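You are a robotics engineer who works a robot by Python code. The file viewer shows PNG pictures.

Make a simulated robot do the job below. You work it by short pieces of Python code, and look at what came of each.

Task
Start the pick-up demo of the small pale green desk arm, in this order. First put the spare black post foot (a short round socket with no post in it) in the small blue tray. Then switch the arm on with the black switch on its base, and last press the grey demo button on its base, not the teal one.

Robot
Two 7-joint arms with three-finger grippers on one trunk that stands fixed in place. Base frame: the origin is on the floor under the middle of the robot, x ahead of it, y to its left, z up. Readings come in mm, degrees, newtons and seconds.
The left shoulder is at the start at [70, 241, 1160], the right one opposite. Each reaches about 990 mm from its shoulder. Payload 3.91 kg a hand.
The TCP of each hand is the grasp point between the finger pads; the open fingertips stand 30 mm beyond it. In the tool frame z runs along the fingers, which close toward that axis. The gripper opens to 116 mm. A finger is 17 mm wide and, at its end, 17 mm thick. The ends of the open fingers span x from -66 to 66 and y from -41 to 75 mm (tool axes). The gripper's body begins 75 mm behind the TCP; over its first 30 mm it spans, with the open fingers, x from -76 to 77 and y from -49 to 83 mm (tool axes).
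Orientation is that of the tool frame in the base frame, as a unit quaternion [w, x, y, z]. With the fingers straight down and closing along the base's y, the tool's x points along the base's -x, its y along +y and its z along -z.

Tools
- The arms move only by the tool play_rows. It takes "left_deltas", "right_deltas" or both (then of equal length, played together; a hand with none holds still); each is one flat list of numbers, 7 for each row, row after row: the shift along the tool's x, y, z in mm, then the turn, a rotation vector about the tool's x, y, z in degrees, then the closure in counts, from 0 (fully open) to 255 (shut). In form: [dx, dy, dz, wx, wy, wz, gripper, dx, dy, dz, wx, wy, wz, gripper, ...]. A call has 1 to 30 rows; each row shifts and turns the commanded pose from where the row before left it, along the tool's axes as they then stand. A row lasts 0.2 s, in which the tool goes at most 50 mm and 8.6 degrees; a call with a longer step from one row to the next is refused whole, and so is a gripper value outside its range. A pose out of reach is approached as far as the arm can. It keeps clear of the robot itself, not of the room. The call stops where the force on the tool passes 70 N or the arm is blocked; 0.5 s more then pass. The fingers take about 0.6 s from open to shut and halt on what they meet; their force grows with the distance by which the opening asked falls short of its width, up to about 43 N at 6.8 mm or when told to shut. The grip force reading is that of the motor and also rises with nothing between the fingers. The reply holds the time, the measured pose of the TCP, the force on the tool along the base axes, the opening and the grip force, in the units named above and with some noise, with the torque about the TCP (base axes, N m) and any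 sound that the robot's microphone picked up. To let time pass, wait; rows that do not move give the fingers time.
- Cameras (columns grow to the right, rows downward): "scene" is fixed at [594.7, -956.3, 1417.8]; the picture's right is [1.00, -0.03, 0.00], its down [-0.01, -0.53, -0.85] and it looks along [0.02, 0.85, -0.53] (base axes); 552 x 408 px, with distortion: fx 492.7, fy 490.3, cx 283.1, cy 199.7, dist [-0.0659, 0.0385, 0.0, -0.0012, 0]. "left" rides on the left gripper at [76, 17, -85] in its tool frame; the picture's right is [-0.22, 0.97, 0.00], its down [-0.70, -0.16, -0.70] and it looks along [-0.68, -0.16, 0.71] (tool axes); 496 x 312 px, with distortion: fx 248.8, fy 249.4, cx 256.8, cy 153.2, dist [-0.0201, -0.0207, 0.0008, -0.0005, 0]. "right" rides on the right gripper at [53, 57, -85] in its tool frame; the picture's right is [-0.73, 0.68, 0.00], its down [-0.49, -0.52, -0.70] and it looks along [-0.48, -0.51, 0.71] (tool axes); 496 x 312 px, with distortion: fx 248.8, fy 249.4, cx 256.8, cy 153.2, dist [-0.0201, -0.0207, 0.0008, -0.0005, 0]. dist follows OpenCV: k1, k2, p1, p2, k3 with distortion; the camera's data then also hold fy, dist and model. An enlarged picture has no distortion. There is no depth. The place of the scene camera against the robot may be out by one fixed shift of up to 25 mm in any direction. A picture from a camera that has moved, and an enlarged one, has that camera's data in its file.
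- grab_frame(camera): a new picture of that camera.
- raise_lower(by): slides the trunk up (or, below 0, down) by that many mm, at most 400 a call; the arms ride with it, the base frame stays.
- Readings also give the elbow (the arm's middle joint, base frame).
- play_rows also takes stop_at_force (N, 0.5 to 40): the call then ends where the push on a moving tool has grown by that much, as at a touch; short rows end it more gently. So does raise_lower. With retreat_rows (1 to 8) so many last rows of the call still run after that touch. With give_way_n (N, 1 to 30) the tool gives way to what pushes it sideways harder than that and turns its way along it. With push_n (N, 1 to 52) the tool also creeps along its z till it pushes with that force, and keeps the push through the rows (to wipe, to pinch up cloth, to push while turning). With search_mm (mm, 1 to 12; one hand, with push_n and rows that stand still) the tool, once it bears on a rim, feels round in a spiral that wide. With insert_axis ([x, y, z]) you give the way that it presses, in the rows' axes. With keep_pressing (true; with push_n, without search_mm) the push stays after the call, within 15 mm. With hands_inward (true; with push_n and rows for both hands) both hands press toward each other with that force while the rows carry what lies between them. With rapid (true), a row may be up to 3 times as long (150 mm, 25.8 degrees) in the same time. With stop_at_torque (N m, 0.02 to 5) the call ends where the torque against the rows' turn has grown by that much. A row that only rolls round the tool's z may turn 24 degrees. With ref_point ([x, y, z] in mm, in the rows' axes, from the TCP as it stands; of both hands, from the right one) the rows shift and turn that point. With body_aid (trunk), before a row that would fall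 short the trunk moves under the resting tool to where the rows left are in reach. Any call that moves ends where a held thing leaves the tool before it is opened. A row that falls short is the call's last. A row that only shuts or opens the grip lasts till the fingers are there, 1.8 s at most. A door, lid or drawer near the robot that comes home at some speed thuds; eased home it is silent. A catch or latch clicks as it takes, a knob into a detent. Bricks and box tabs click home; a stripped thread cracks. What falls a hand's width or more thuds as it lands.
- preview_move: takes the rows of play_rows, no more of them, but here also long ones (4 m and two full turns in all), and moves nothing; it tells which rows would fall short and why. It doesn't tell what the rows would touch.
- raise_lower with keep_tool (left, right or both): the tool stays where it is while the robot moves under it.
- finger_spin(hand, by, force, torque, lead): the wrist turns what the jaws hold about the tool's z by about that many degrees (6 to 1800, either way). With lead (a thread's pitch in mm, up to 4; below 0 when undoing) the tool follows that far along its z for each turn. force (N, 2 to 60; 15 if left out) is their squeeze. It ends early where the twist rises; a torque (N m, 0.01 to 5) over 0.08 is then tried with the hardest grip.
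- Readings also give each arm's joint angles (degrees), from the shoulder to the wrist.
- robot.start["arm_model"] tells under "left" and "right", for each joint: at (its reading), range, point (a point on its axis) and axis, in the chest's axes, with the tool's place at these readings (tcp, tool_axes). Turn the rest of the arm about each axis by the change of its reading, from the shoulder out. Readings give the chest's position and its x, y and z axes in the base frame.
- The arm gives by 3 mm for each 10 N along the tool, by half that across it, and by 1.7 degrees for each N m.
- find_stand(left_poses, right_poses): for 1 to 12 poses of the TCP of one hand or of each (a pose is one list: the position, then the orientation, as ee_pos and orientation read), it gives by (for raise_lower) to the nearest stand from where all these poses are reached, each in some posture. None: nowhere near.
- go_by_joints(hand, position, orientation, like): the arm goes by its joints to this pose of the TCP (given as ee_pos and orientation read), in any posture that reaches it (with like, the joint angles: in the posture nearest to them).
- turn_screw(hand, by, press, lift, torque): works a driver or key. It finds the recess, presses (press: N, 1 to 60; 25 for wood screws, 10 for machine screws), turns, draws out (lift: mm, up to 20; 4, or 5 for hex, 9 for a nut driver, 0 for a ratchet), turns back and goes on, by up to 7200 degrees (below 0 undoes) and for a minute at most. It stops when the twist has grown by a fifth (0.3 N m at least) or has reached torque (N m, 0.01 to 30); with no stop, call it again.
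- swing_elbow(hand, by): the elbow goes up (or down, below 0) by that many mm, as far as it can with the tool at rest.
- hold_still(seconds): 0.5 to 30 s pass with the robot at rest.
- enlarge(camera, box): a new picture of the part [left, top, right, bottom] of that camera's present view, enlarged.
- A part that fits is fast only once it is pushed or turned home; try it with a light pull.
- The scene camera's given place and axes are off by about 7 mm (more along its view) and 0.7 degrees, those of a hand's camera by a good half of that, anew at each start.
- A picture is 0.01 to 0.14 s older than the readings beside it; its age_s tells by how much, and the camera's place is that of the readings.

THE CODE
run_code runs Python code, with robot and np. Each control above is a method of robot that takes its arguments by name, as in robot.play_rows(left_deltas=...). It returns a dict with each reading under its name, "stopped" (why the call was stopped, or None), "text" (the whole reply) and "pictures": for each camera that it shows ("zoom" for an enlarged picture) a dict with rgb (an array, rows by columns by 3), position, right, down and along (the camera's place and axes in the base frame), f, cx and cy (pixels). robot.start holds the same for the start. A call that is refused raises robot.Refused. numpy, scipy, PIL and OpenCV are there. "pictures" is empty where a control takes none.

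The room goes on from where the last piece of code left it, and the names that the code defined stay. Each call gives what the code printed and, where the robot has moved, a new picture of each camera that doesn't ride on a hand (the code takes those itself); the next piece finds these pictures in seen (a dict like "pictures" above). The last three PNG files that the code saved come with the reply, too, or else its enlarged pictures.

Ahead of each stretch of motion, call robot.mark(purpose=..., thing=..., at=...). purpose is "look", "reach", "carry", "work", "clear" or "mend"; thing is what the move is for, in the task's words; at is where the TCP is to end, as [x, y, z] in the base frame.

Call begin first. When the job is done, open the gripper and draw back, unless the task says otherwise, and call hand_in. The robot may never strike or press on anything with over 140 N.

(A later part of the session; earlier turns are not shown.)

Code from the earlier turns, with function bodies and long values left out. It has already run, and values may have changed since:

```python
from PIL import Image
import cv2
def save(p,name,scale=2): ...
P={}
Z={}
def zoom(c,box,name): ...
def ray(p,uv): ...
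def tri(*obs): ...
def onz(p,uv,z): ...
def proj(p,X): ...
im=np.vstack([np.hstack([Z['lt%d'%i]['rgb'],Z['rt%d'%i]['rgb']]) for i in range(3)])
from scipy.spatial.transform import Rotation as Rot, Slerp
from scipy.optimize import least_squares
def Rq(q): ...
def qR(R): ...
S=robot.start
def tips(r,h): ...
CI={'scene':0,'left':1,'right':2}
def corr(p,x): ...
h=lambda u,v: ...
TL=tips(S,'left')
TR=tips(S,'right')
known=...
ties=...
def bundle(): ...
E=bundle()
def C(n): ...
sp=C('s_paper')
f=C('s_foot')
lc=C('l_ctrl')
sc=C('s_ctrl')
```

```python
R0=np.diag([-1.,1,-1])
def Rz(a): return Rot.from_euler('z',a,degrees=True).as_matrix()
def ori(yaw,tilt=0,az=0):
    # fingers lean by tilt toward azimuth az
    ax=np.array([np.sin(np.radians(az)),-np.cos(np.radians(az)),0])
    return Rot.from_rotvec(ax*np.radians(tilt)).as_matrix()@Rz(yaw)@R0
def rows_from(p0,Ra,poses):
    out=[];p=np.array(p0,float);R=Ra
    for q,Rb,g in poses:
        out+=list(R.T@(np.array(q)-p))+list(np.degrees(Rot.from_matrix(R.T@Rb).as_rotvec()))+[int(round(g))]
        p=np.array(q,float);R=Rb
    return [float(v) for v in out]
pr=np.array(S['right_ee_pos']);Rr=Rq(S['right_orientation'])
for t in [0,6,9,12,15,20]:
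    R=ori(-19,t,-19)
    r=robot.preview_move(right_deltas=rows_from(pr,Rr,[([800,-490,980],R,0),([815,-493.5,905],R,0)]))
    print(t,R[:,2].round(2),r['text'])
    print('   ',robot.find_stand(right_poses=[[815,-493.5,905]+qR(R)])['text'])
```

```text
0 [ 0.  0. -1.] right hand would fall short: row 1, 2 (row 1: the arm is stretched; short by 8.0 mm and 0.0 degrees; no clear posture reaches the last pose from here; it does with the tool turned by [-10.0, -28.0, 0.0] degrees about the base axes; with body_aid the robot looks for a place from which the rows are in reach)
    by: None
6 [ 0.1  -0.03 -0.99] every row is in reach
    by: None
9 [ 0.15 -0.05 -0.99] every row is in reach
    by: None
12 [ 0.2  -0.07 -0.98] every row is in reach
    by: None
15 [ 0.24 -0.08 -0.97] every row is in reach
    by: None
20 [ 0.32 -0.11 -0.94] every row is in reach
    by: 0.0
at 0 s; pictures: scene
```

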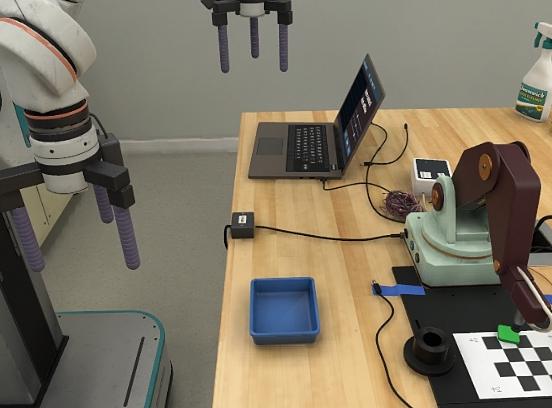

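```python
from scipy.special import comb
def path(p0,Ra,g0,ctrl,Rb,g1,n=None,vmax=44,wmax=7,rspan=(0,1),gspan=(0,1)):
    pts=np.array([p0]+list(ctrl),float);k=len(pts)-1
    u=np.linspace(0,1,400);B=sum(comb(k,i)*np.outer(u**i*(1-u)**(k-i),pts[i]) for i in range(k+1))
    s=np.r_[0,np.cumsum(np.linalg.norm(np.diff(B,axis=0),axis=1))];L=s[-1]
    ang=np.degrees(Rot.from_matrix(Ra.T@Rb).magnitude())
    if n is None: n=int(np.ceil(max(1.5*L/vmax,1.5*ang/wmax/(rspan[1]-rspan[0]),2)))
    sl=Slerp([0,1],Rot.from_matrix([Ra,Rb]));out=[]
    for i in range(1,n+1):
        t=i/n;e=3*t*t-2*t**3
        q=np.array([np.interp(e*L,s,B[:,j]) for j in range(3)])
        er=np.clip((e-rspan[0])/(rspan[1]-rspan[0]),0,1);eg=np.clip((e-gspan[0])/(gspan[1]-gspan[0]),0,1)
        out.append((q,sl(er).as_matrix(),g0+(g1-g0)*eg))
    return out
def show(r):
    print({k:r[k] for k in r if k.startswith('right') or k in('t','stopped','chest position','left_ee_pos')})
    for l in r['text'].split('\n'):
        if not l.startswith(('left','right','t:','chest','trunk')): print('  >',l)
cmd={'p':pr.copy(),'R':Rr.copy(),'g':0}
def play(poses,**kw):
    r=robot.play_rows(right_deltas=rows_from(cmd['p'],cmd['R'],poses),**kw)
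    cmd.update(p=np.array(poses[-1][0],float),R=poses[-1][1],g=poses[-1][2]); show(r)
    print('err',(np.array(r['right_ee_pos'])-cmd['p']).round(1),np.degrees(Rot.from_matrix(Rq(r['right_orientation'])@cmd['R'].T).as_rotvec()).round(2))
    return r
Rg=ori(0,10,-19); G=np.array([813,-492.7,908.]); pre=G-58*Rg[:,2]
ps=path(cmd['p'],cmd['R'],0,[[620,-475,1060],pre-70*Rg[:,2],pre],Rg,95)
pv=robot.preview_move(right_deltas=rows_from(cmd['p'],cmd['R'],ps))['text'];print(len(ps),pv)
if 'every row' in pv:
    robot.mark(purpose='reach',thing='spare black post foot',at=[float(v) for v in G])
    r=play(ps)
    r=robot.grab_frame(camera='right');P['r1']=r['pictures']['right'];P['r1']['cam']='right';save(P['r1'],'r1.png');S1=r
```

```text
16 every row is in reach
{'stopped': None, 't': 4.5, 'left_ee_pos': [569.8, 33.8, 1160.3], 'right_ee_pos': [803.3, -488.5, 969.4], 'right_orientation': [0.083, 0.002, 0.996, -0.027], 'right_ft_force': [0.4, 0.2, 0.9], 'right_ft_torque': [0.04, 0.0, -0.04], 'right_opening': 73.1, 'right_gripper_force': 0.1, 'right_joint angles': [113.7, 9.0, -27.6, 43.6, 44.9, -74.2, -6.3], 'right_elbow': [415.9, -314.7, 1278.9], "right joints allow a turn about the tool's z of": [180.0, -180.0], 'chest position': [5.1, -1.0, 1160.4]}
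err [-0.2  0.9  4.3] [ 0.18 -0.08 -0.21]
at 4 s; pictures: scene, r1.png
```

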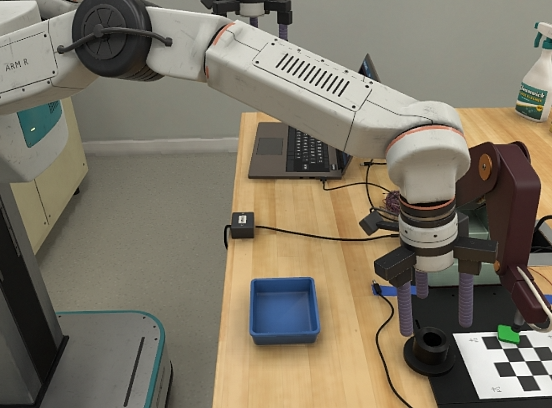

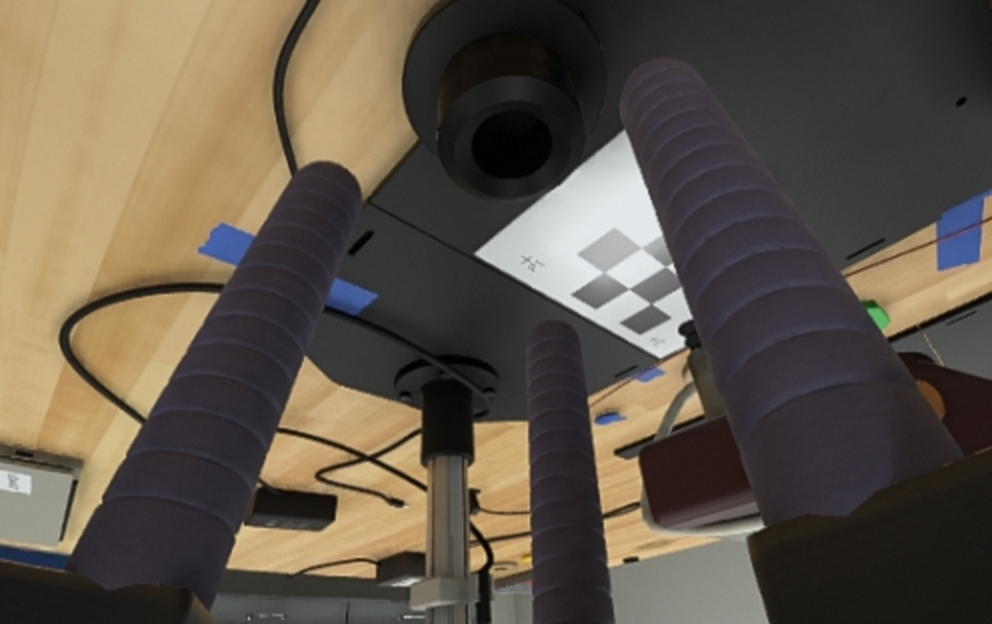

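```python
def zoom(c,box,name,sc=2,gam=1):
    r=robot.enlarge(camera=c,box=box); p=r['pictures']['zoom']; p['cam']=c; Z[name]=p
    q=dict(p); q['rgb']=(255*(p['rgb']/255.)**gam).astype(np.uint8); save(q,name+'.png',sc); return p
zoom('right',[190,0,370,180],'r1a',gam=.6)
zoom('scene',[385,280,490,385],'s1a',gam=.6)
print(S1.keys(), S1['text'])
print(P['r1']['position'])
```

```text
dict_keys(['stopped', 'text', 'taken', 'pictures']) taken
[ 737.  -427.2 1040.3]
at 4 s; pictures: r1a.png, s1a.png
```

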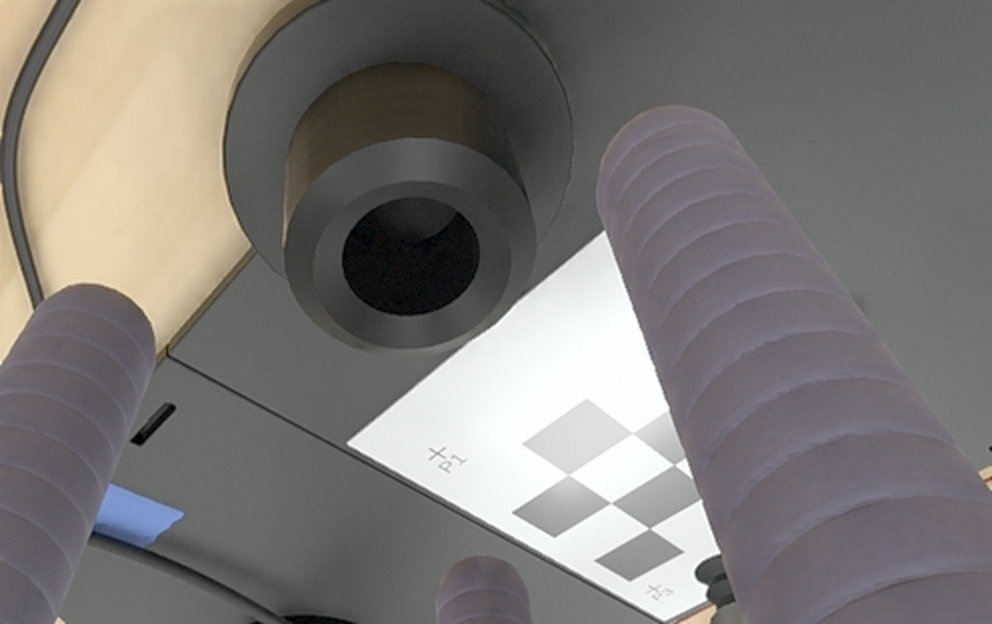

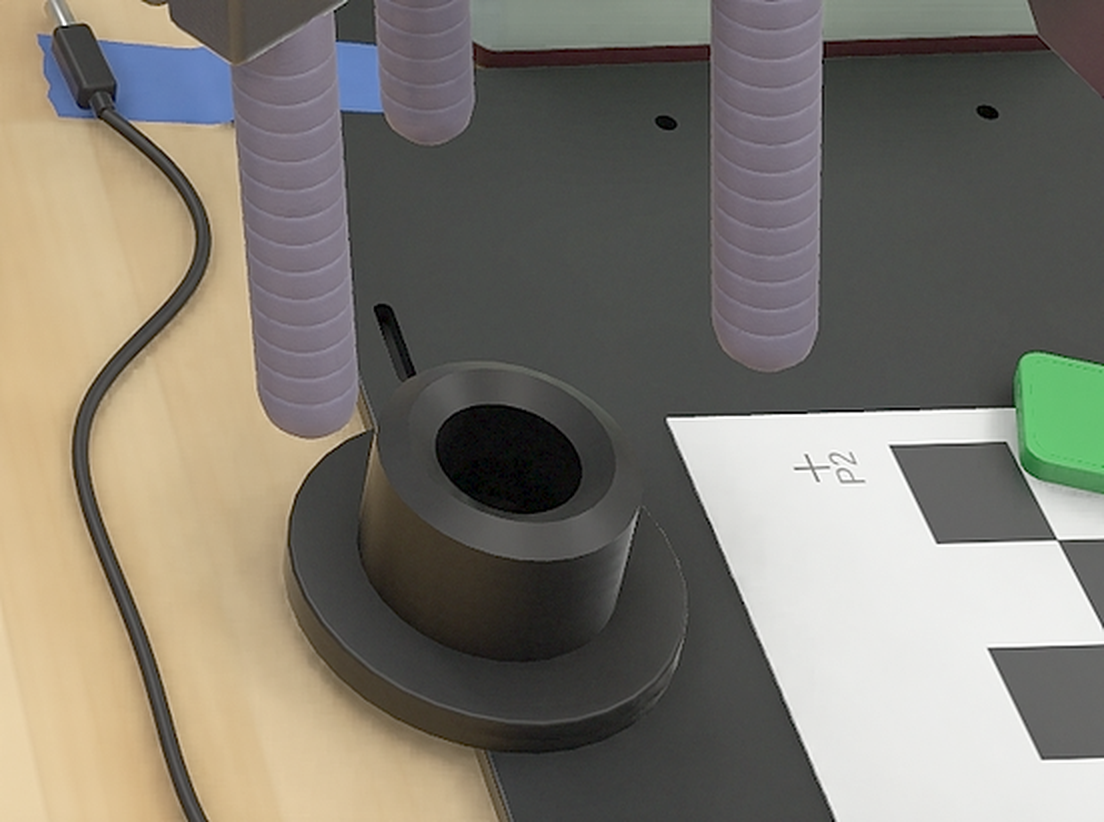

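```python
# tool pose from a hand picture
p0=P['right'];M0=np.array([p0['right'],p0['down'],p0['along']]).T
Mc=Rr.T@M0; tc=Rr.T@(p0['position']-pr); print(tc)
def toolpose(p):
    M=np.array([p['right'],p['down'],p['along']]).T; R=Rot.from_matrix(M@Mc.T).as_matrix(); return p['position']-R@tc,R
pp,RR=toolpose(Z['r1a']);print(pp)
T1=tips({'right_opening':73.1,'right_orientation':[0.083, 0.002, 0.996, -0.027],'right_ee_pos':[803.3, -488.5, 969.4]},'right')
known+=[(Z['s1a'],h(308,386),T1[0],.6),(Z['s1a'],h(428,97),T1[1],.6),(Z['s1a'],h(766,319),T1[2],.6),
 (Z['r1a'],h(88,340),T1[0],.6),(Z['r1a'],h(670,175),T1[1],.6),(Z['r1a'],h(482,601),T1[2],.6)]
for p,uv,X,s in known[-6:]: print(uv,proj(corr(p,E),X).round(1))
ties['foot']+=[(Z['r1a'],h(411,257))]
ties['pc1']+=[(Z['r1a'],h(347,442))]
ties['P1']+=[(Z['r1a'],h(437,454))]
ties['c31']+=[(Z['r1a'],h(568,476))]
E=bundle()
def circ(obs,x0):
    def res(x):
        return [np.linalg.norm((lambda o,d:(o+d*(x[2]-o[2])/d[2]))(*ray(C(n),uv))[:2]-x[:2])-x[3] for n,uv in obs]
    s=least_squares(res,x0);return s.x.round(1),np.abs(s.fun).max().round(2)
print('hub top edge',circ([('r1a',h(*u)) for u in [(283,250),(410,138),(537,245),(410,353),(320,170),(500,170)]]+[('s1a',h(*u)) for u in [(378,440),(490,361),(642,490),(540,561),(430,520)]],[815,-493,900,23]))
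print('flange top',circ([('r1a',h(*u)) for u in [(226,150),(571,140),(270,35),(540,45),(255,248)]]+[('s1a',h(*u)) for u in [(288,535),(687,610),(520,723),(370,670),(640,690),(340,445)]],[815,-493,874,36]))
print('tray near-left',tri((C('s_tray'),(121,310)),(C('r_tray'),(101,168))))
print('tray near-right',tri((C('s_tray'),(428,304)),(C('r_tray'),(205,279))))
```

```text
[ 53.33614832  56.66807416 -83.87415963]
[ 802.40818839 -488.50035512  969.20200176]
(153.75, 192.75) [152.5 192.2]
(213.75, 48.25) [212.2  46.9]
(382.75, 159.25) [381.  157.8]
(43.75, 169.75) [ 46.6 176.9]
(334.75, 87.25) [334.2  95.2]
(240.75, 300.25) [241.9 303.1]
rms 0.5969497869447228 2.6333384339331314
[[ 0.73 -8.69 -7.33  0.11  0.12  0.75]
 [ 1.04 -3.64 -6.12 -0.6  -0.41  0.05]
 [ 1.16  0.25  6.87  0.08  0.13 -0.04]]
foot [ 814.9 -492.8  901.7] [0.6 0.5 0.7]
pc2 [ 863.7 -453.   866.3] [0.6 0.6 0.6]
pc1 [ 862.5 -567.1  866.3] [0.6 0.5 0.6]
pc4 [1034.6 -454.6  866.3] [1.1 0.7 0.6]
pc3 [1033.2 -569.3  866.4] [1.1 0.8 0.7]
P2 [ 887.5 -466.8  866.4] [0.7 0.6 0.6]
P1 [ 886.5 -553.6  866.4] [0.6 0.5 0.6]
P4 [1008.4 -468.   866.4] [0.8 0.6 0.6]
c11 [ 927.1 -486.4  866.5] [0.7 0.6 0.6]
c31 [ 926.9 -535.1  866.4] [0.6 0.5 0.6]
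demo [ 845.2 -297.6  889.2] [0.7 0.7 0.7]
home [ 845.1 -261.6  889.1] [0.7 0.7 0.7]
O [ 843.3 -224.3  884.3] [0.7 0.7 0.8]
led [ 869.4 -211.8  914.8] [0.7 0.7 0.7]
hub top edge (array([ 814.9, -492.8,  901.6,   23.3]), np.float64(0.5))
flange top (array([ 814.9, -492.6,  872.7,   35.6]), np.float64(0.54))
tray near-left (array([ 561.5, -458.8,  891.2]), [0.7, 0.7])
tray near-right (array([ 659.5, -459.4,  889.2]), [0.1, 0.1])
at 4 s; pictures: none, as the robot has not moved
```

```python
cmd['p']=np.array([803.3,-488.5,969.4])
G=np.array([812.3,-491.9,909.5])
r=play(path(cmd['p'],cmd['R'],95,[G],Rg,118,n=5,gspan=(.4,1)))
if r['stopped'] is None and np.linalg.norm(np.array(r['right_ee_pos'])-G)<3.5 and np.linalg.norm(r['right_ft_force'])<5:
    r=play([(G,Rg,145),(G,Rg,160),(G,Rg,175),(G,Rg,175)])
S2=r
zoom('scene',[375,280,490,390],'s2a',gam=.6)
p=robot.grab_frame(camera='right')['pictures']['right'];save(p,'r2.png')
```

```text
{'stopped': None, 't': 5.9, 'left_ee_pos': [570.0, 33.6, 1160.2], 'right_ee_pos': [811.8, -492.8, 907.8], 'right_orientation': [0.082, 0.002, 0.996, -0.032], 'right_ft_force': [0.2, 1.0, 0.1], 'right_ft_torque': [0.03, 0.01, -0.02], 'right_opening': 63.4, 'right_gripper_force': 0.0, 'right_joint angles': [106.6, 10.5, -26.2, 38.6, 44.3, -71.0, -6.6], 'right_elbow': [426.9, -322.7, 1235.4], "right joints allow a turn about the tool's z of": [180.0, -180.0], 'chest position': [5.5, -1.2, 1160.4]}
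err [-0.5 -0.9 -1.7] [-0.4   0.04 -0.26]
{'stopped': None, 't': 7.2, 'left_ee_pos': [569.9, 33.8, 1160.2], 'right_ee_pos': [811.5, -492.3, 907.5], 'right_orientation': [0.085, 0.003, 0.996, -0.03], 'right_ft_force': [-0.8, 0.5, 1.5], 'right_mean force': [0.01, 0.34, 0.65], 'right_ft_torque': [0.01, 0.01, 0.02], 'right_opening': 46.7, 'right_gripper_force': 40.5, 'right_joint angles': [106.8, 10.5, -26.1, 39.1, 44.3, -70.5, -7.0], 'right_elbow': [424.4, -321.8, 1235.1], "right joints allow a turn about the tool's z of": [180.0, -180.0], 'chest position': [5.2, -0.9, 1160.4]}
err [-0.8 -0.4 -2. ] [-0.16 -0.31 -0.35]
at 7 s; pictures: scene, s2a.png, r2.png
```

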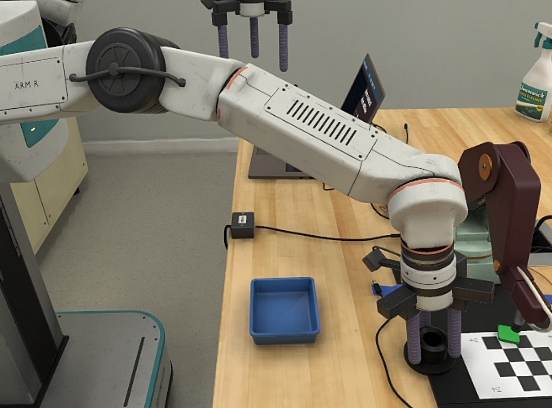

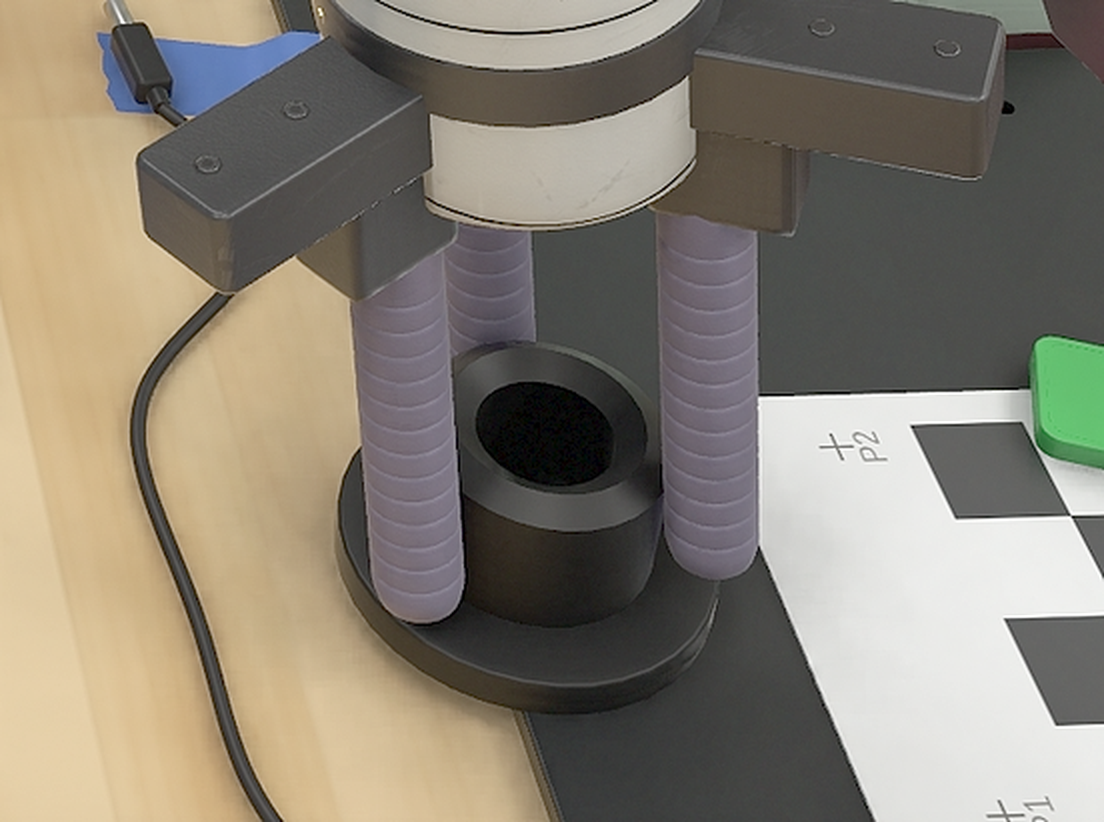

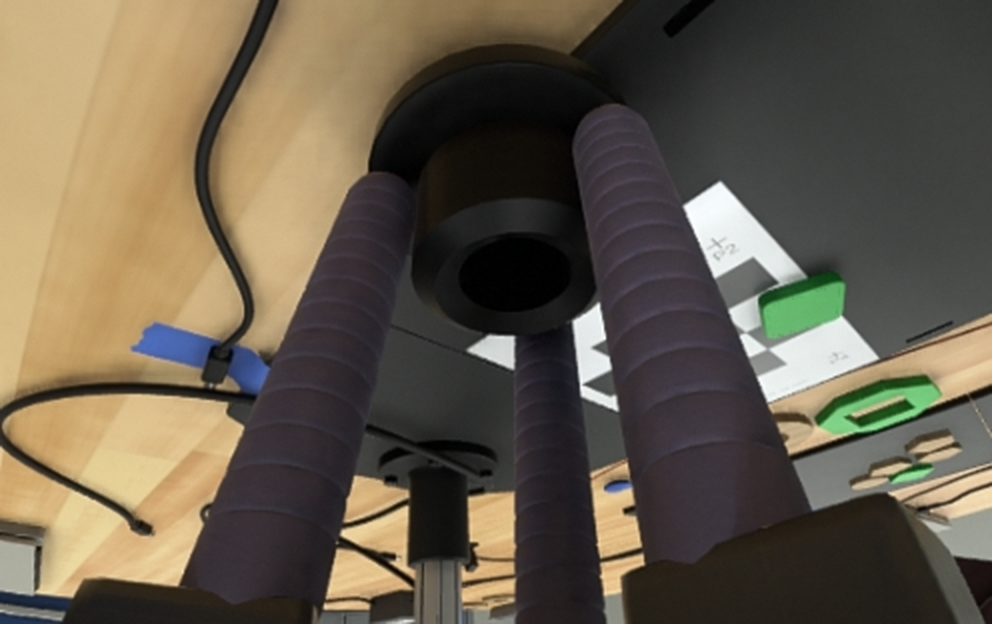

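```python
p['cam']='right';P['r2']=p
def overlay(n,top,axis,name,sc=2,gam=.6):
    c=C(n);im=(255*(c['rgb']/255.)**gam).astype(np.uint8);im=cv2.resize(im,None,fx=sc,fy=sc,interpolation=cv2.INTER_CUBIC)
    a=np.array(axis,float);a/=np.linalg.norm(a);u=np.cross(a,[0,1,0]);u/=np.linalg.norm(u);v=np.cross(a,u)
    for d,rad in [(0,23.3),(0,13),(-28.9,35.6),(-35.6,35.6)]:
        for t in np.linspace(0,2*np.pi,48,endpoint=False):
            q=(proj(c,top+a*d+rad*(u*np.cos(t)+v*np.sin(t)))+.25)*sc
            cv2.circle(im,(int(round(q[0])),int(round(q[1]))),1,(255,0,0),-1)
    Image.fromarray(im).save(name)
top=np.array([814.9,-492.8,901.6])
overlay('s2a',top,[0,0,1],'o1.png');overlay('r2',top,[0,0,1],'o2.png')
print(tri((C('s2a'),h(545,433)),(C('r2'),h(515,275))))
for uv in [(114,290),(120,80),(408,72),(436,290),(270,57),(275,317)]: print('rim',onz(C('s_tray'),uv,890))
for uv in [(128,290),(134,85),(393,75),(421,285),(270,66),(275,305)]: print('rim in',onz(C('s_tray'),uv,890))
```

```text
(array([ 814.6, -492.1,  901.7]), [0.2, 0.2])
rim [ 558.5 -449.8  890. ]
rim [ 558.4 -348.9  890. ]
rim [ 662.8 -349.5  890. ]
rim [ 662.5 -454.5  890. ]
rim [ 613.1 -338.9  890. ]
rim [ 610.1 -463.5  890. ]
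rim in [ 563.1 -450.   890. ]
rim in [ 563.5 -351.8  890. ]
rim in [ 657.2 -350.8  890. ]
rim in [ 657.8 -452.1  890. ]
rim in [ 612.9 -343.9  890. ]
rim in [ 610.3 -458.5  890. ]
at 7 s; pictures: o1.png, o2.png
```

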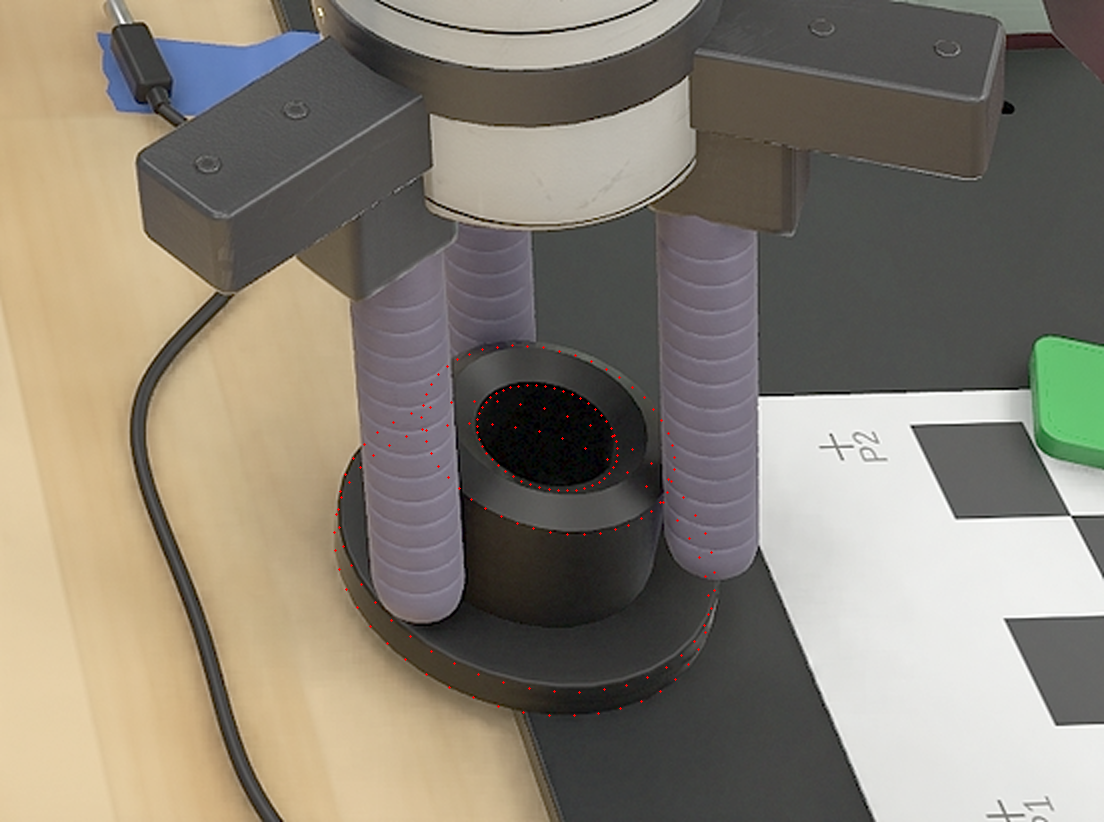

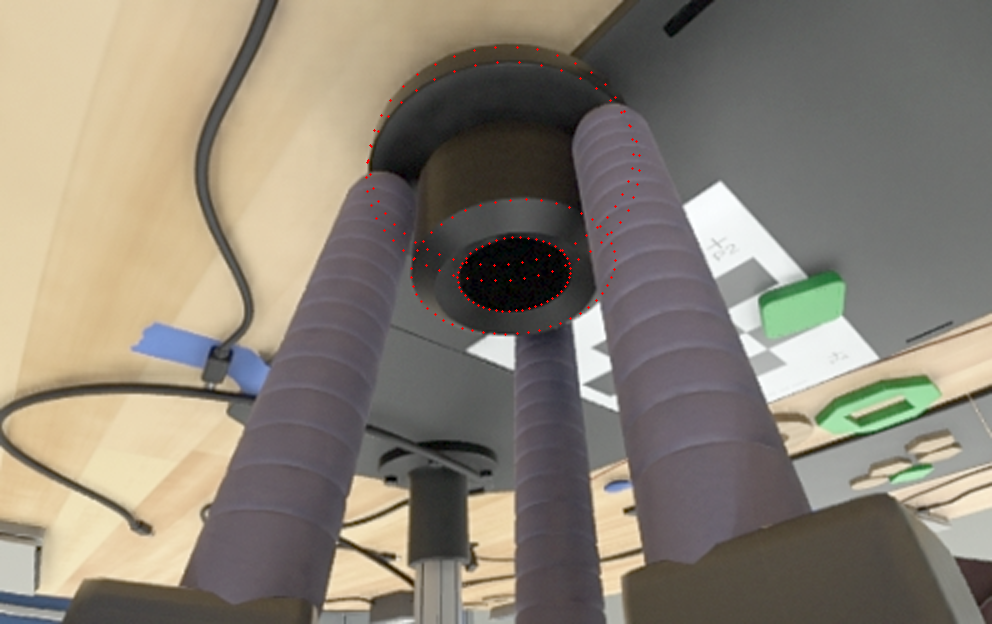

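```python
cmd['p']=np.array(S2['right_ee_pos'])
A=np.array([607.1,-400.9,944.])
ps=path(cmd['p'],cmd['R'],175,[cmd['p']+[-5,2,85],A+[20,-9,65],A],Rg,175,vmax=36)
pv=robot.preview_move(right_deltas=rows_from(cmd['p'],cmd['R'],ps))['text'];print(len(ps),pv)
print(np.array([q for q,_,_ in ps]).round())
if 'every row' in pv:
    robot.mark(purpose='carry',thing='spare black post foot',at=[607.1,-400.9,904.5])
    r=play(ps);S3=r
    zoom('scene',[225,250,345,360],'s3a',gam=.6)
    p=robot.grab_frame(camera='right')['pictures']['right'];p['cam']='right';P['r3']=p
    top3=top+np.array(r['right_ee_pos'])-S2['right_ee_pos']
    overlay('s3a',top3,[0,0,1],'s3a.png');overlay('r3',top3,[0,0,1],'o2.png')
```

```text
12 every row is in reach
[[ 811. -492.  913.]
 [ 807. -490.  927.]
 [ 795. -485.  945.]
 [ 775. -476.  962.]
 [ 748. -464.  974.]
 [ 718. -451.  982.]
 [ 687. -437.  984.]
 [ 659. -424.  981.]
 [ 634. -413.  973.]
 [ 617. -405.  961.]
 [ 609. -402.  949.]
 [ 607. -401.  944.]]
{'stopped': None, 't': 10.6, 'left_ee_pos': [570.1, 34.0, 1160.2], 'right_ee_pos': [607.4, -399.8, 942.2], 'right_orientation': [0.084, 0.002, 0.996, -0.03], 'right_ft_force': [0.4, 0.1, -0.8], 'right_ft_torque': [0.01, 0.0, 0.01], 'right_opening': 46.7, 'right_gripper_force': 40.9, 'right_joint angles': [141.1, -5.3, -24.5, 104.7, 44.2, -39.6, -31.8], 'right_elbow': [325.6, -219.8, 1426.9], "right joints allow a turn about the tool's z of": [110.0, -230.0], 'chest position': [4.7, -0.6, 1160.0]}
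err [ 0.3  1.1 -1.8] [-0.17 -0.19 -0.24]
at 11 s; pictures: scene, s3a.png, o2.png
```

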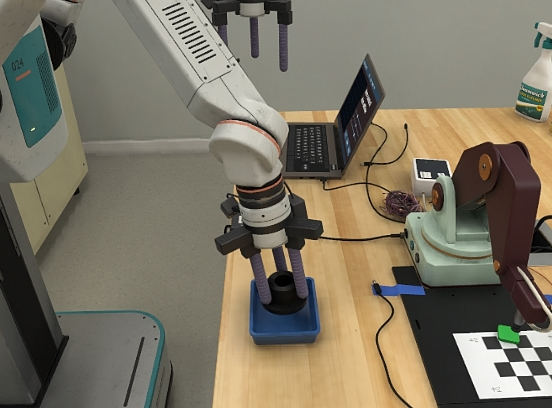

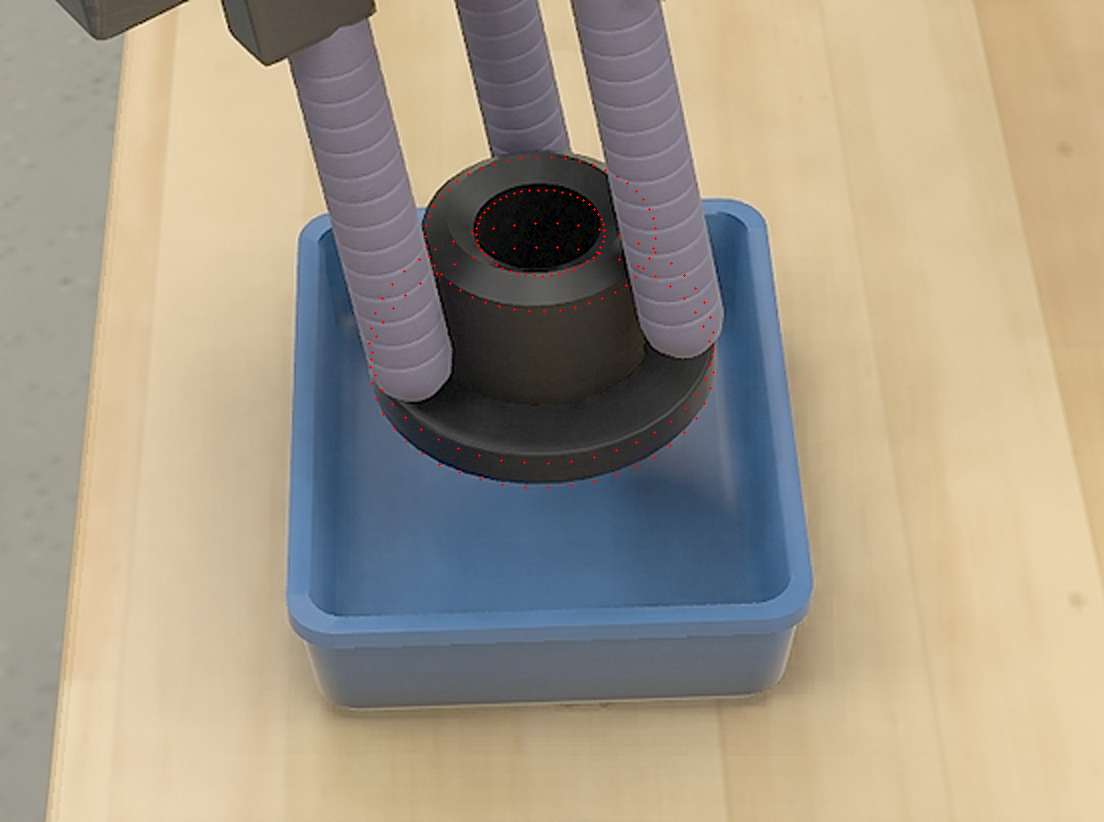

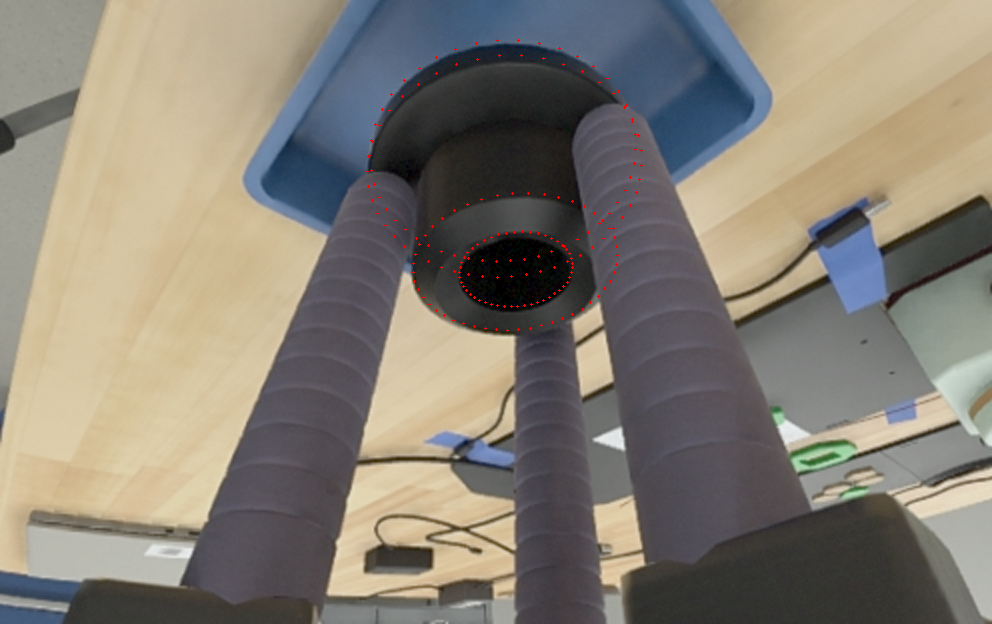

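```python
cmd['p']=np.array(S3['right_ee_pos']);q=cmd['p'].copy();ps=[]
for d in [5]*6+[3]+[2]*8:
    q=q+[0,0,-d];ps.append((q,Rg,175))
r=play(ps,stop_at_force=4);S4=r
zoom('scene',[225,250,345,360],'s4a',gam=.6)
```

```text
{'stopped': "stopped in row 11 (right hand): the force on the tool changed by as much as was asked; the commanded pose now lies on the row's line, as far along as the tool got", 't': 13.3, 'left_ee_pos': [570.1, 34.1, 1160.1], 'right_ee_pos': [607.0, -400.8, 906.0], 'right_orientation': [0.084, 0.002, 0.996, -0.03], 'right_ft_force': [0.0, -0.4, 1.8], 'right_ft_torque': [-0.02, 0.09, 0.02], 'right_opening': 46.7, 'right_gripper_force': 41.0, 'right_joint angles': [137.3, -3.9, -23.3, 104.5, 45.0, -35.1, -34.8], 'right_elbow': [344.6, -228.4, 1410.5], "right joints allow a turn about the tool's z of": [160.0, -220.0], 'chest position': [4.6, -0.6, 1160.4]}
  > stopped in row 11 (right hand): the force on the tool changed by as much as was asked; the commanded pose now lies on the row's line, as far along as the tool got
err [-0.4 -1.  12.8] [-0.17 -0.19 -0.24]
at 13 s; pictures: scene, s4a.png
```

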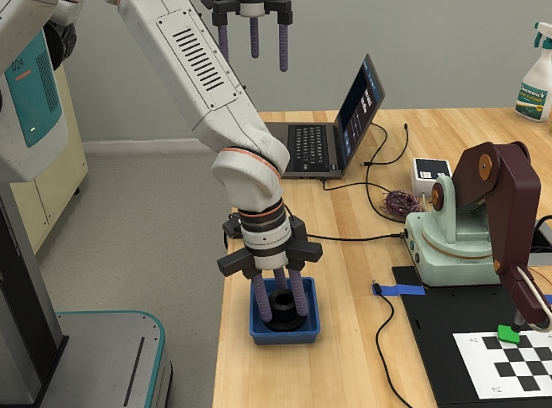

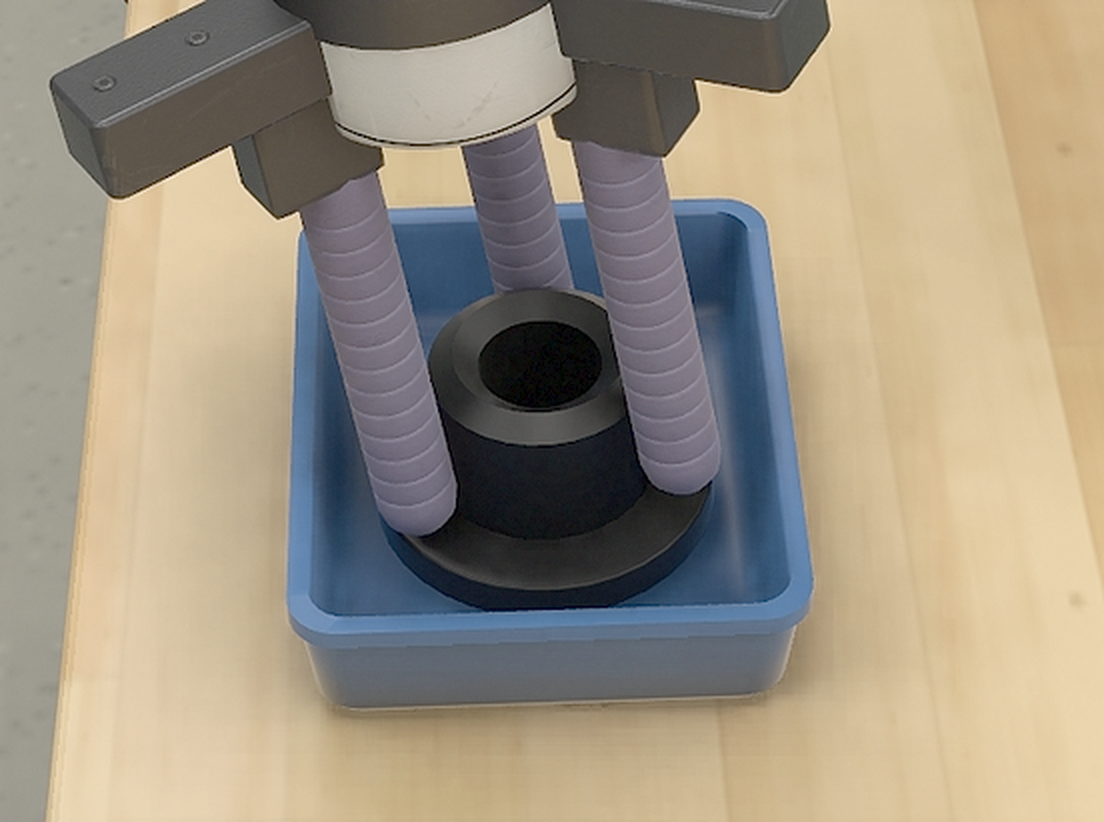

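```python
cmd['p']=np.array(S4['right_ee_pos'])
Rs=ori(43,38,0)
def lead(rad): return np.array([-rad*.866,-rad*.5,21.5])
B=np.array([812.,-224.5,895.])-Rs@lead(9.5)
p0=cmd['p'].copy();up=-Rg[:,2]
ps=[(p0,Rg,131),(p0,Rg,131)]+path(p0,Rg,131,[p0+62*up],Rg,131,n=4)
U=ps[-1][0]
ps2=path(U,Rg,131,[U+[15,30,45],B+[-65,-12,45],B],Rs,255,gspan=(.05,.7),wmax=7.5)
pv=robot.preview_move(right_deltas=rows_from(cmd['p'],cmd['R'],ps+ps2))['text'];print(len(ps2),pv,B)
for q,R,g in ps+ps2: print(q.round(),round(g),'cam',(q+R@[70,75,-85]).round(),'tip',round(min((q+R@[(66.5-58*g/255)*np.cos(a),(66.5-58*g/255)*np.sin(a),21.5])[2] for a in np.radians([-30,90,210]))-8.5))
if 'every row' in pv:
    robot.mark(purpose='clear',thing='spare black post foot',at=[float(v) for v in U])
    r=play(ps)
    if r['stopped'] is None and r['right_gripper_force']<5:
        robot.mark(purpose='reach',thing='black switch on the base',at=[float(v) for v in B])
        r=play(ps2)
    S5=r
    zoom('scene',[360,195,450,275],'s5a')
    p=robot.grab_frame(camera='right')['pictures']['right'];p['cam']='right';P['r5']=p;save(p,'r5.png')
```

```text
11 every row is in reach [ 791.46918352 -226.63687043  906.24345981]
[ 607. -401.  906.] 131 cam [ 524. -321.  974.] tip 872
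[ 607. -401.  906.] 131 cam [ 524. -321.  974.] tip 872
[ 605. -400.  916.] 131 cam [ 523. -321.  984.] tip 882
[ 602. -399.  937.] 131 cam [ 519. -320. 1005.] tip 903
[ 598. -398.  958.] 131 cam [ 516. -318. 1025.] tip 924
[ 597. -397.  967.] 131 cam [ 514. -318. 1035.] tip 933
[ 599. -393.  972.] 131 cam [ 514. -315. 1038.] tip 938
[ 608. -380.  980.] 138 cam [ 518. -305. 1043.] tip 946
[ 625. -359.  983.] 156 cam [ 527. -289. 1040.] tip 949
[ 647. -334.  980.] 179 cam [ 541. -271. 1029.] tip 946
[ 672. -308.  972.] 204 cam [ 558. -254. 1013.] tip 939
[ 699. -283.  960.] 230 cam [ 578. -239.  992.] tip 929
[ 726. -261.  947.] 255 cam [ 599. -227.  970.] tip 917
[ 751. -244.  932.] 255 cam [ 621. -220.  948.] tip 903
[ 772. -233.  919.] 255 cam [ 640. -218.  929.] tip 890
[ 786. -228.  910.] 255 cam [ 653. -219.  915.] tip 881
[ 791. -227.  906.] 255 cam [ 658. -220.  910.] tip 877
{'stopped': None, 't': 15.5, 'left_ee_pos': [570.2, 34.0, 1160.1], 'right_ee_pos': [597.2, -396.6, 966.9], 'right_orientation': [0.083, 0.001, 0.996, -0.03], 'right_ft_force': [0.2, 0.1, -0.1], 'right_ft_torque': [-0.02, 0.01, 0.02], 'right_opening': 56.3, 'right_gripper_force': 0.0, 'right_joint angles': [144.4, -6.5, -24.9, 106.6, 43.6, -41.7, -30.4], 'right_elbow': [308.2, -212.1, 1442.8], "right joints allow a turn about the tool's z of": [80.0, -230.0], 'chest position': [4.6, -0.6, 1160.4]}
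err [ 0.4  0.7 -0.2] [-0.18 -0.07 -0.13]
{'stopped': None, 't': 18.0, 'left_ee_pos': [569.8, 34.4, 1160.2], 'right_ee_pos': [792.8, -225.4, 906.4], 'right_orientation': [0.304, -0.347, 0.879, -0.122], 'right_ft_force': [0.1, 0.4, -0.5], 'right_ft_torque': [-0.01, 0.03, -0.01], 'right_opening': 8.3, 'right_gripper_force': 43.2, 'right_joint angles': [129.2, -2.9, -0.5, 90.1, 26.9, -0.7, -66.8], 'right_elbow': [376.3, -226.0, 1367.6], "right joints allow a turn about the tool's z of": [360.0, -290.0], 'chest position': [5.5, -1.6, 1159.3]}
err [1.3 1.2 0.2] [-0.25 -0.23 -0.  ]
at 19 s; pictures: scene, s5a.png, r5.png
```

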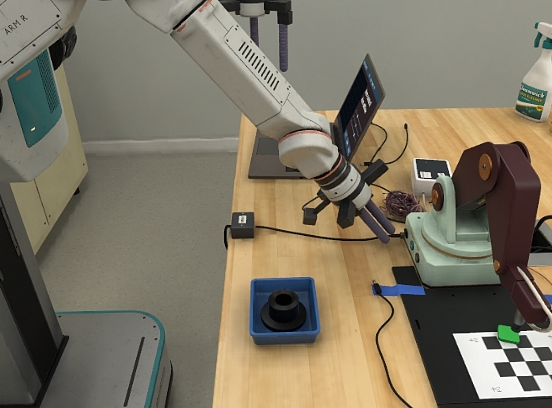

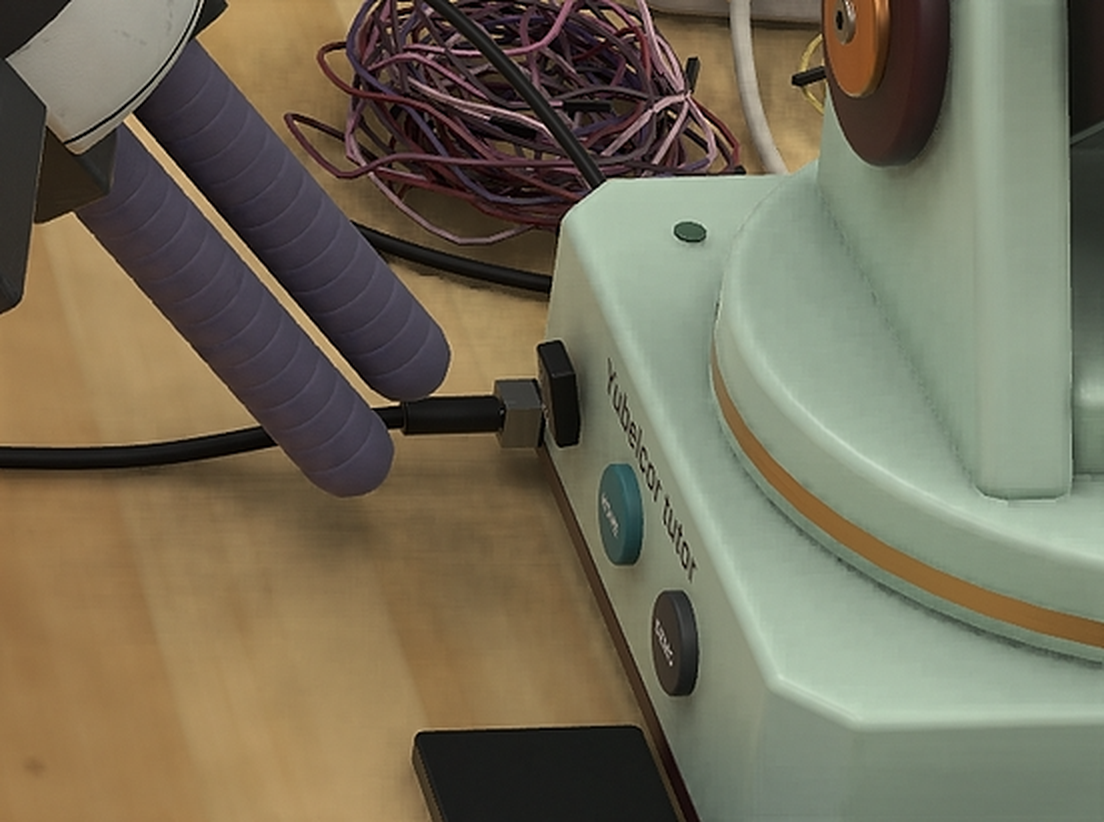

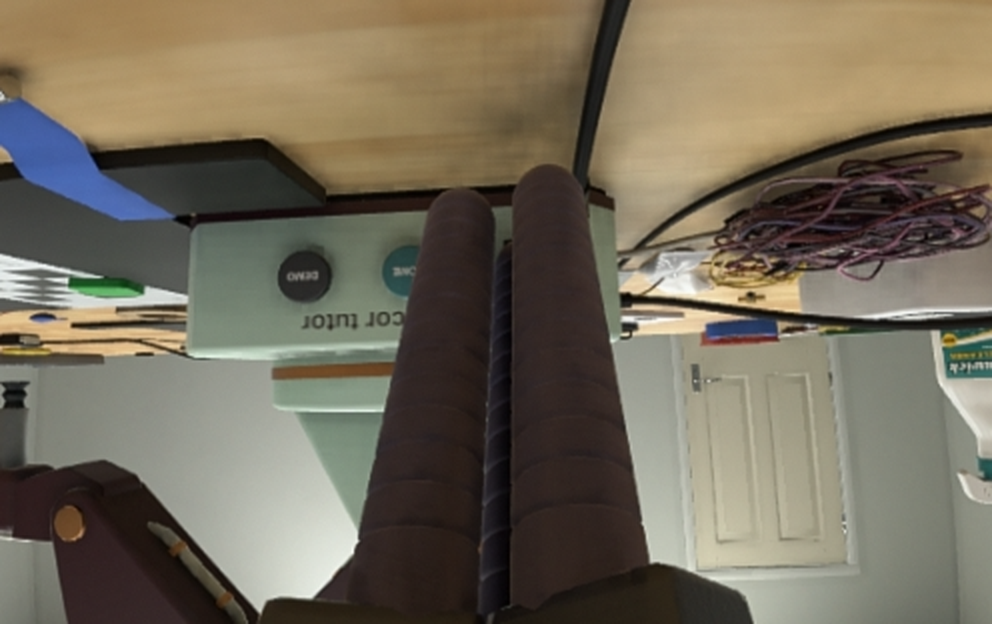

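```python
zoom('left',[125,135,205,190],'l5a')
zoom('right',[120,70,320,180],'r5a')
T5=tips(S5,'right');print(np.round(T5,1))
for n in ['s5a','l5a','r5a']: print(n,[((proj(C(n),t)+.25)*2).round() for t in T5], ((proj(C(n),[845.2,-297.6,889.2])+.25)*2).round())
lc=C('l_ctrl');sc=C('s_ctrl')
print('top -y',tri((lc,h(648,253)),(sc,h(387,188))))
print('top +y',tri((lc,h(737,241)),(sc,h(366,142))))
print('bot -y',tri((lc,h(697,162)),(sc,h(400,303))))
print('sleeve end',tri((C('l_base'),(338,40)),(sc,h(152,256))))
print('sleeve root',tri((lc,h(888,48)),(sc,h(310,252))))
```

```text
[[ 803.2 -237.6  887.3]
 [ 799.3 -216.2  884.1]
 [ 815.8 -222.6  897.1]]
s5a [array([344., 449.]), array([297., 395.]), array([401., 355.])] [665. 643.]
l5a [array([400., 260.]), array([500., 215.]), array([492., 332.])] [229. 457.]
r5a [array([551., 242.]), array([761., 187.]), array([707., 355.])] [166. 370.]
top -y (array([ 841.4, -229.3,  896.7]), [0.2, 0.2])
top +y (array([ 841.8, -219.2,  896.1]), [0.2, 0.2])
bot -y (array([ 844.7, -229.5,  880.5]), [0.3, 0.3])
sleeve end (array([ 822.7, -206.6,  871.5]), [0.2, 0.2])
sleeve root (array([ 841. , -206.6,  871.1]), [0.3, 0.3])
at 21 s; pictures: l5a.png, r5a.png
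```

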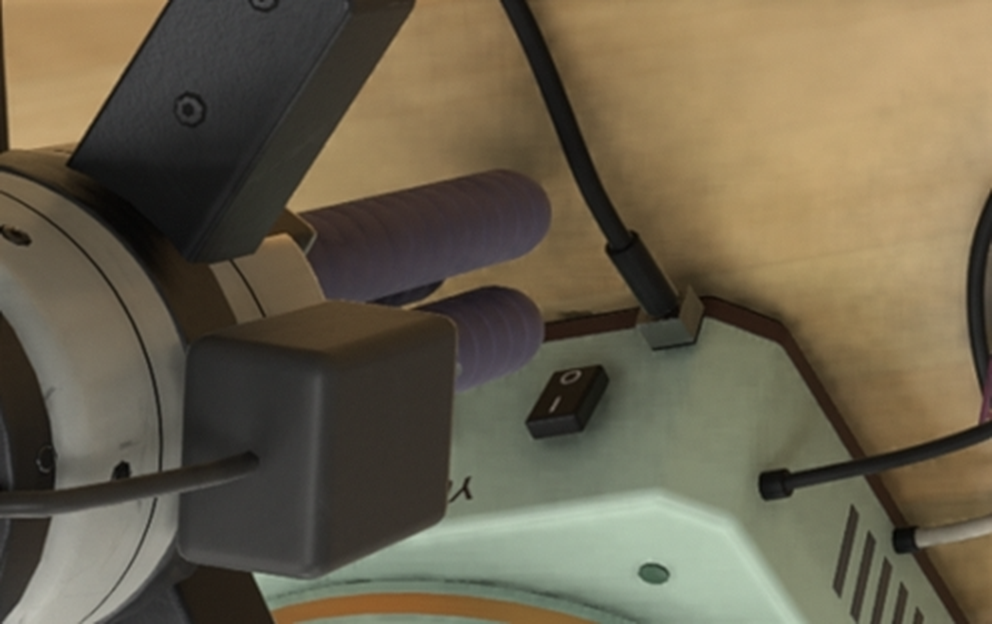

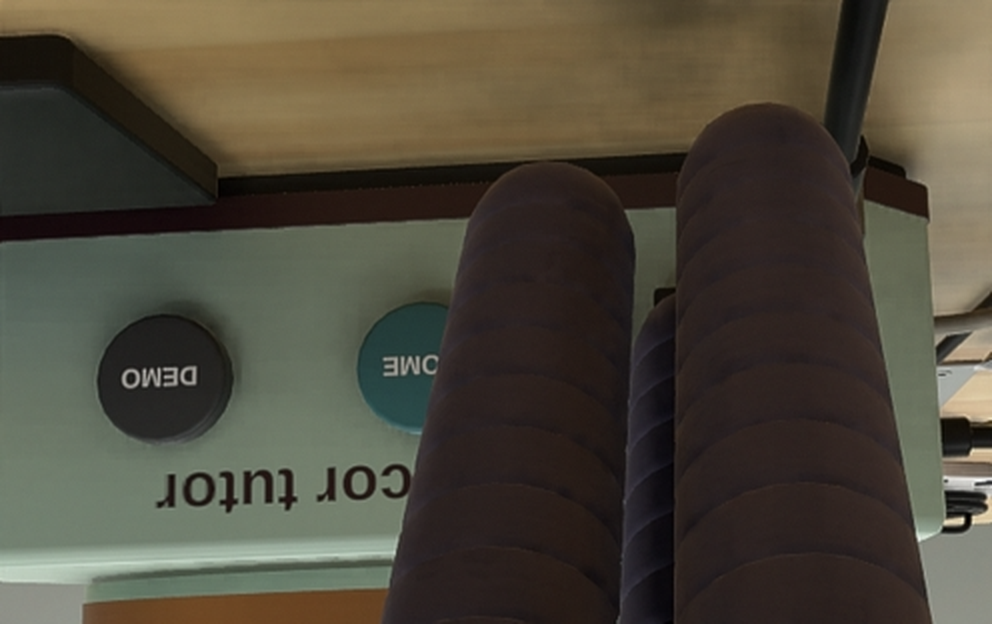

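```python
tipnow=tri((C('s5a'),h(405,356)),(C('l5a'),h(496,333)))[0];print(tipnow)
tipnow=(tipnow+T5[2])/2
cmd['p']=np.array(S5['right_ee_pos']);off=tipnow-cmd['p']
pts=[[820,-223.7,895.3],[824.5,-224.5,894],[829,-224.5,894],[831.5,-224.5,894]]+[[x,-224.5,894] for x in np.arange(833,841.1,1.0)]
robot.mark(purpose='work',thing='black switch on the base',at=[float(v) for v in np.array([837,-224.5,894])-off])
r=play([(np.array(q)-off,Rs,255) for q in pts],stop_at_force=8);S6=r
print(np.round(tips(r,'right'),1))
zoom('scene',[380,195,450,265],'s6a')
zoom('left',[125,135,205,190],'l6a')
p=robot.grab_frame(camera='left')['pictures']['left'];save(p,'l6.png')
```

```text
[ 816.6 -222.5  896.8]
{'stopped': "stopped in row 12 (right hand): the force on the tool changed by as much as was asked; the commanded pose now lies on the row's line, as far along as the tool got", 't': 24.4, 'left_ee_pos': [567.3, 34.2, 1160.5], 'right_ee_pos': [811.9, -226.0, 905.7], 'right_orientation': [0.304, -0.347, 0.879, -0.123], 'right_ft_force': [-2.6, 0.3, 0.9], 'right_ft_torque': [0.02, 0.01, 0.01], 'right_opening': 8.1, 'right_gripper_force': 43.5, 'right_joint angles': [126.8, -3.8, -1.8, 85.5, 27.7, -3.7, -65.1], 'right_elbow': [387.2, -215.3, 1354.8], "right joints allow a turn about the tool's z of": [270.0, -200.0], 'chest position': [3.6, -0.4, 1159.8]}
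  > stopped in row 12 (right hand): the force on the tool changed by as much as was asked; the commanded pose now lies on the row's line, as far along as the tool got
err [-5.7  1.4  2.3] [-0.35 -0.27 -0.04]
[[ 822.3 -238.1  886.6]
 [ 818.5 -217.   883.5]
 [ 834.8 -223.2  896.4]]
at 26 s; pictures: scene, s6a.png, l6a.png, l6.png
```

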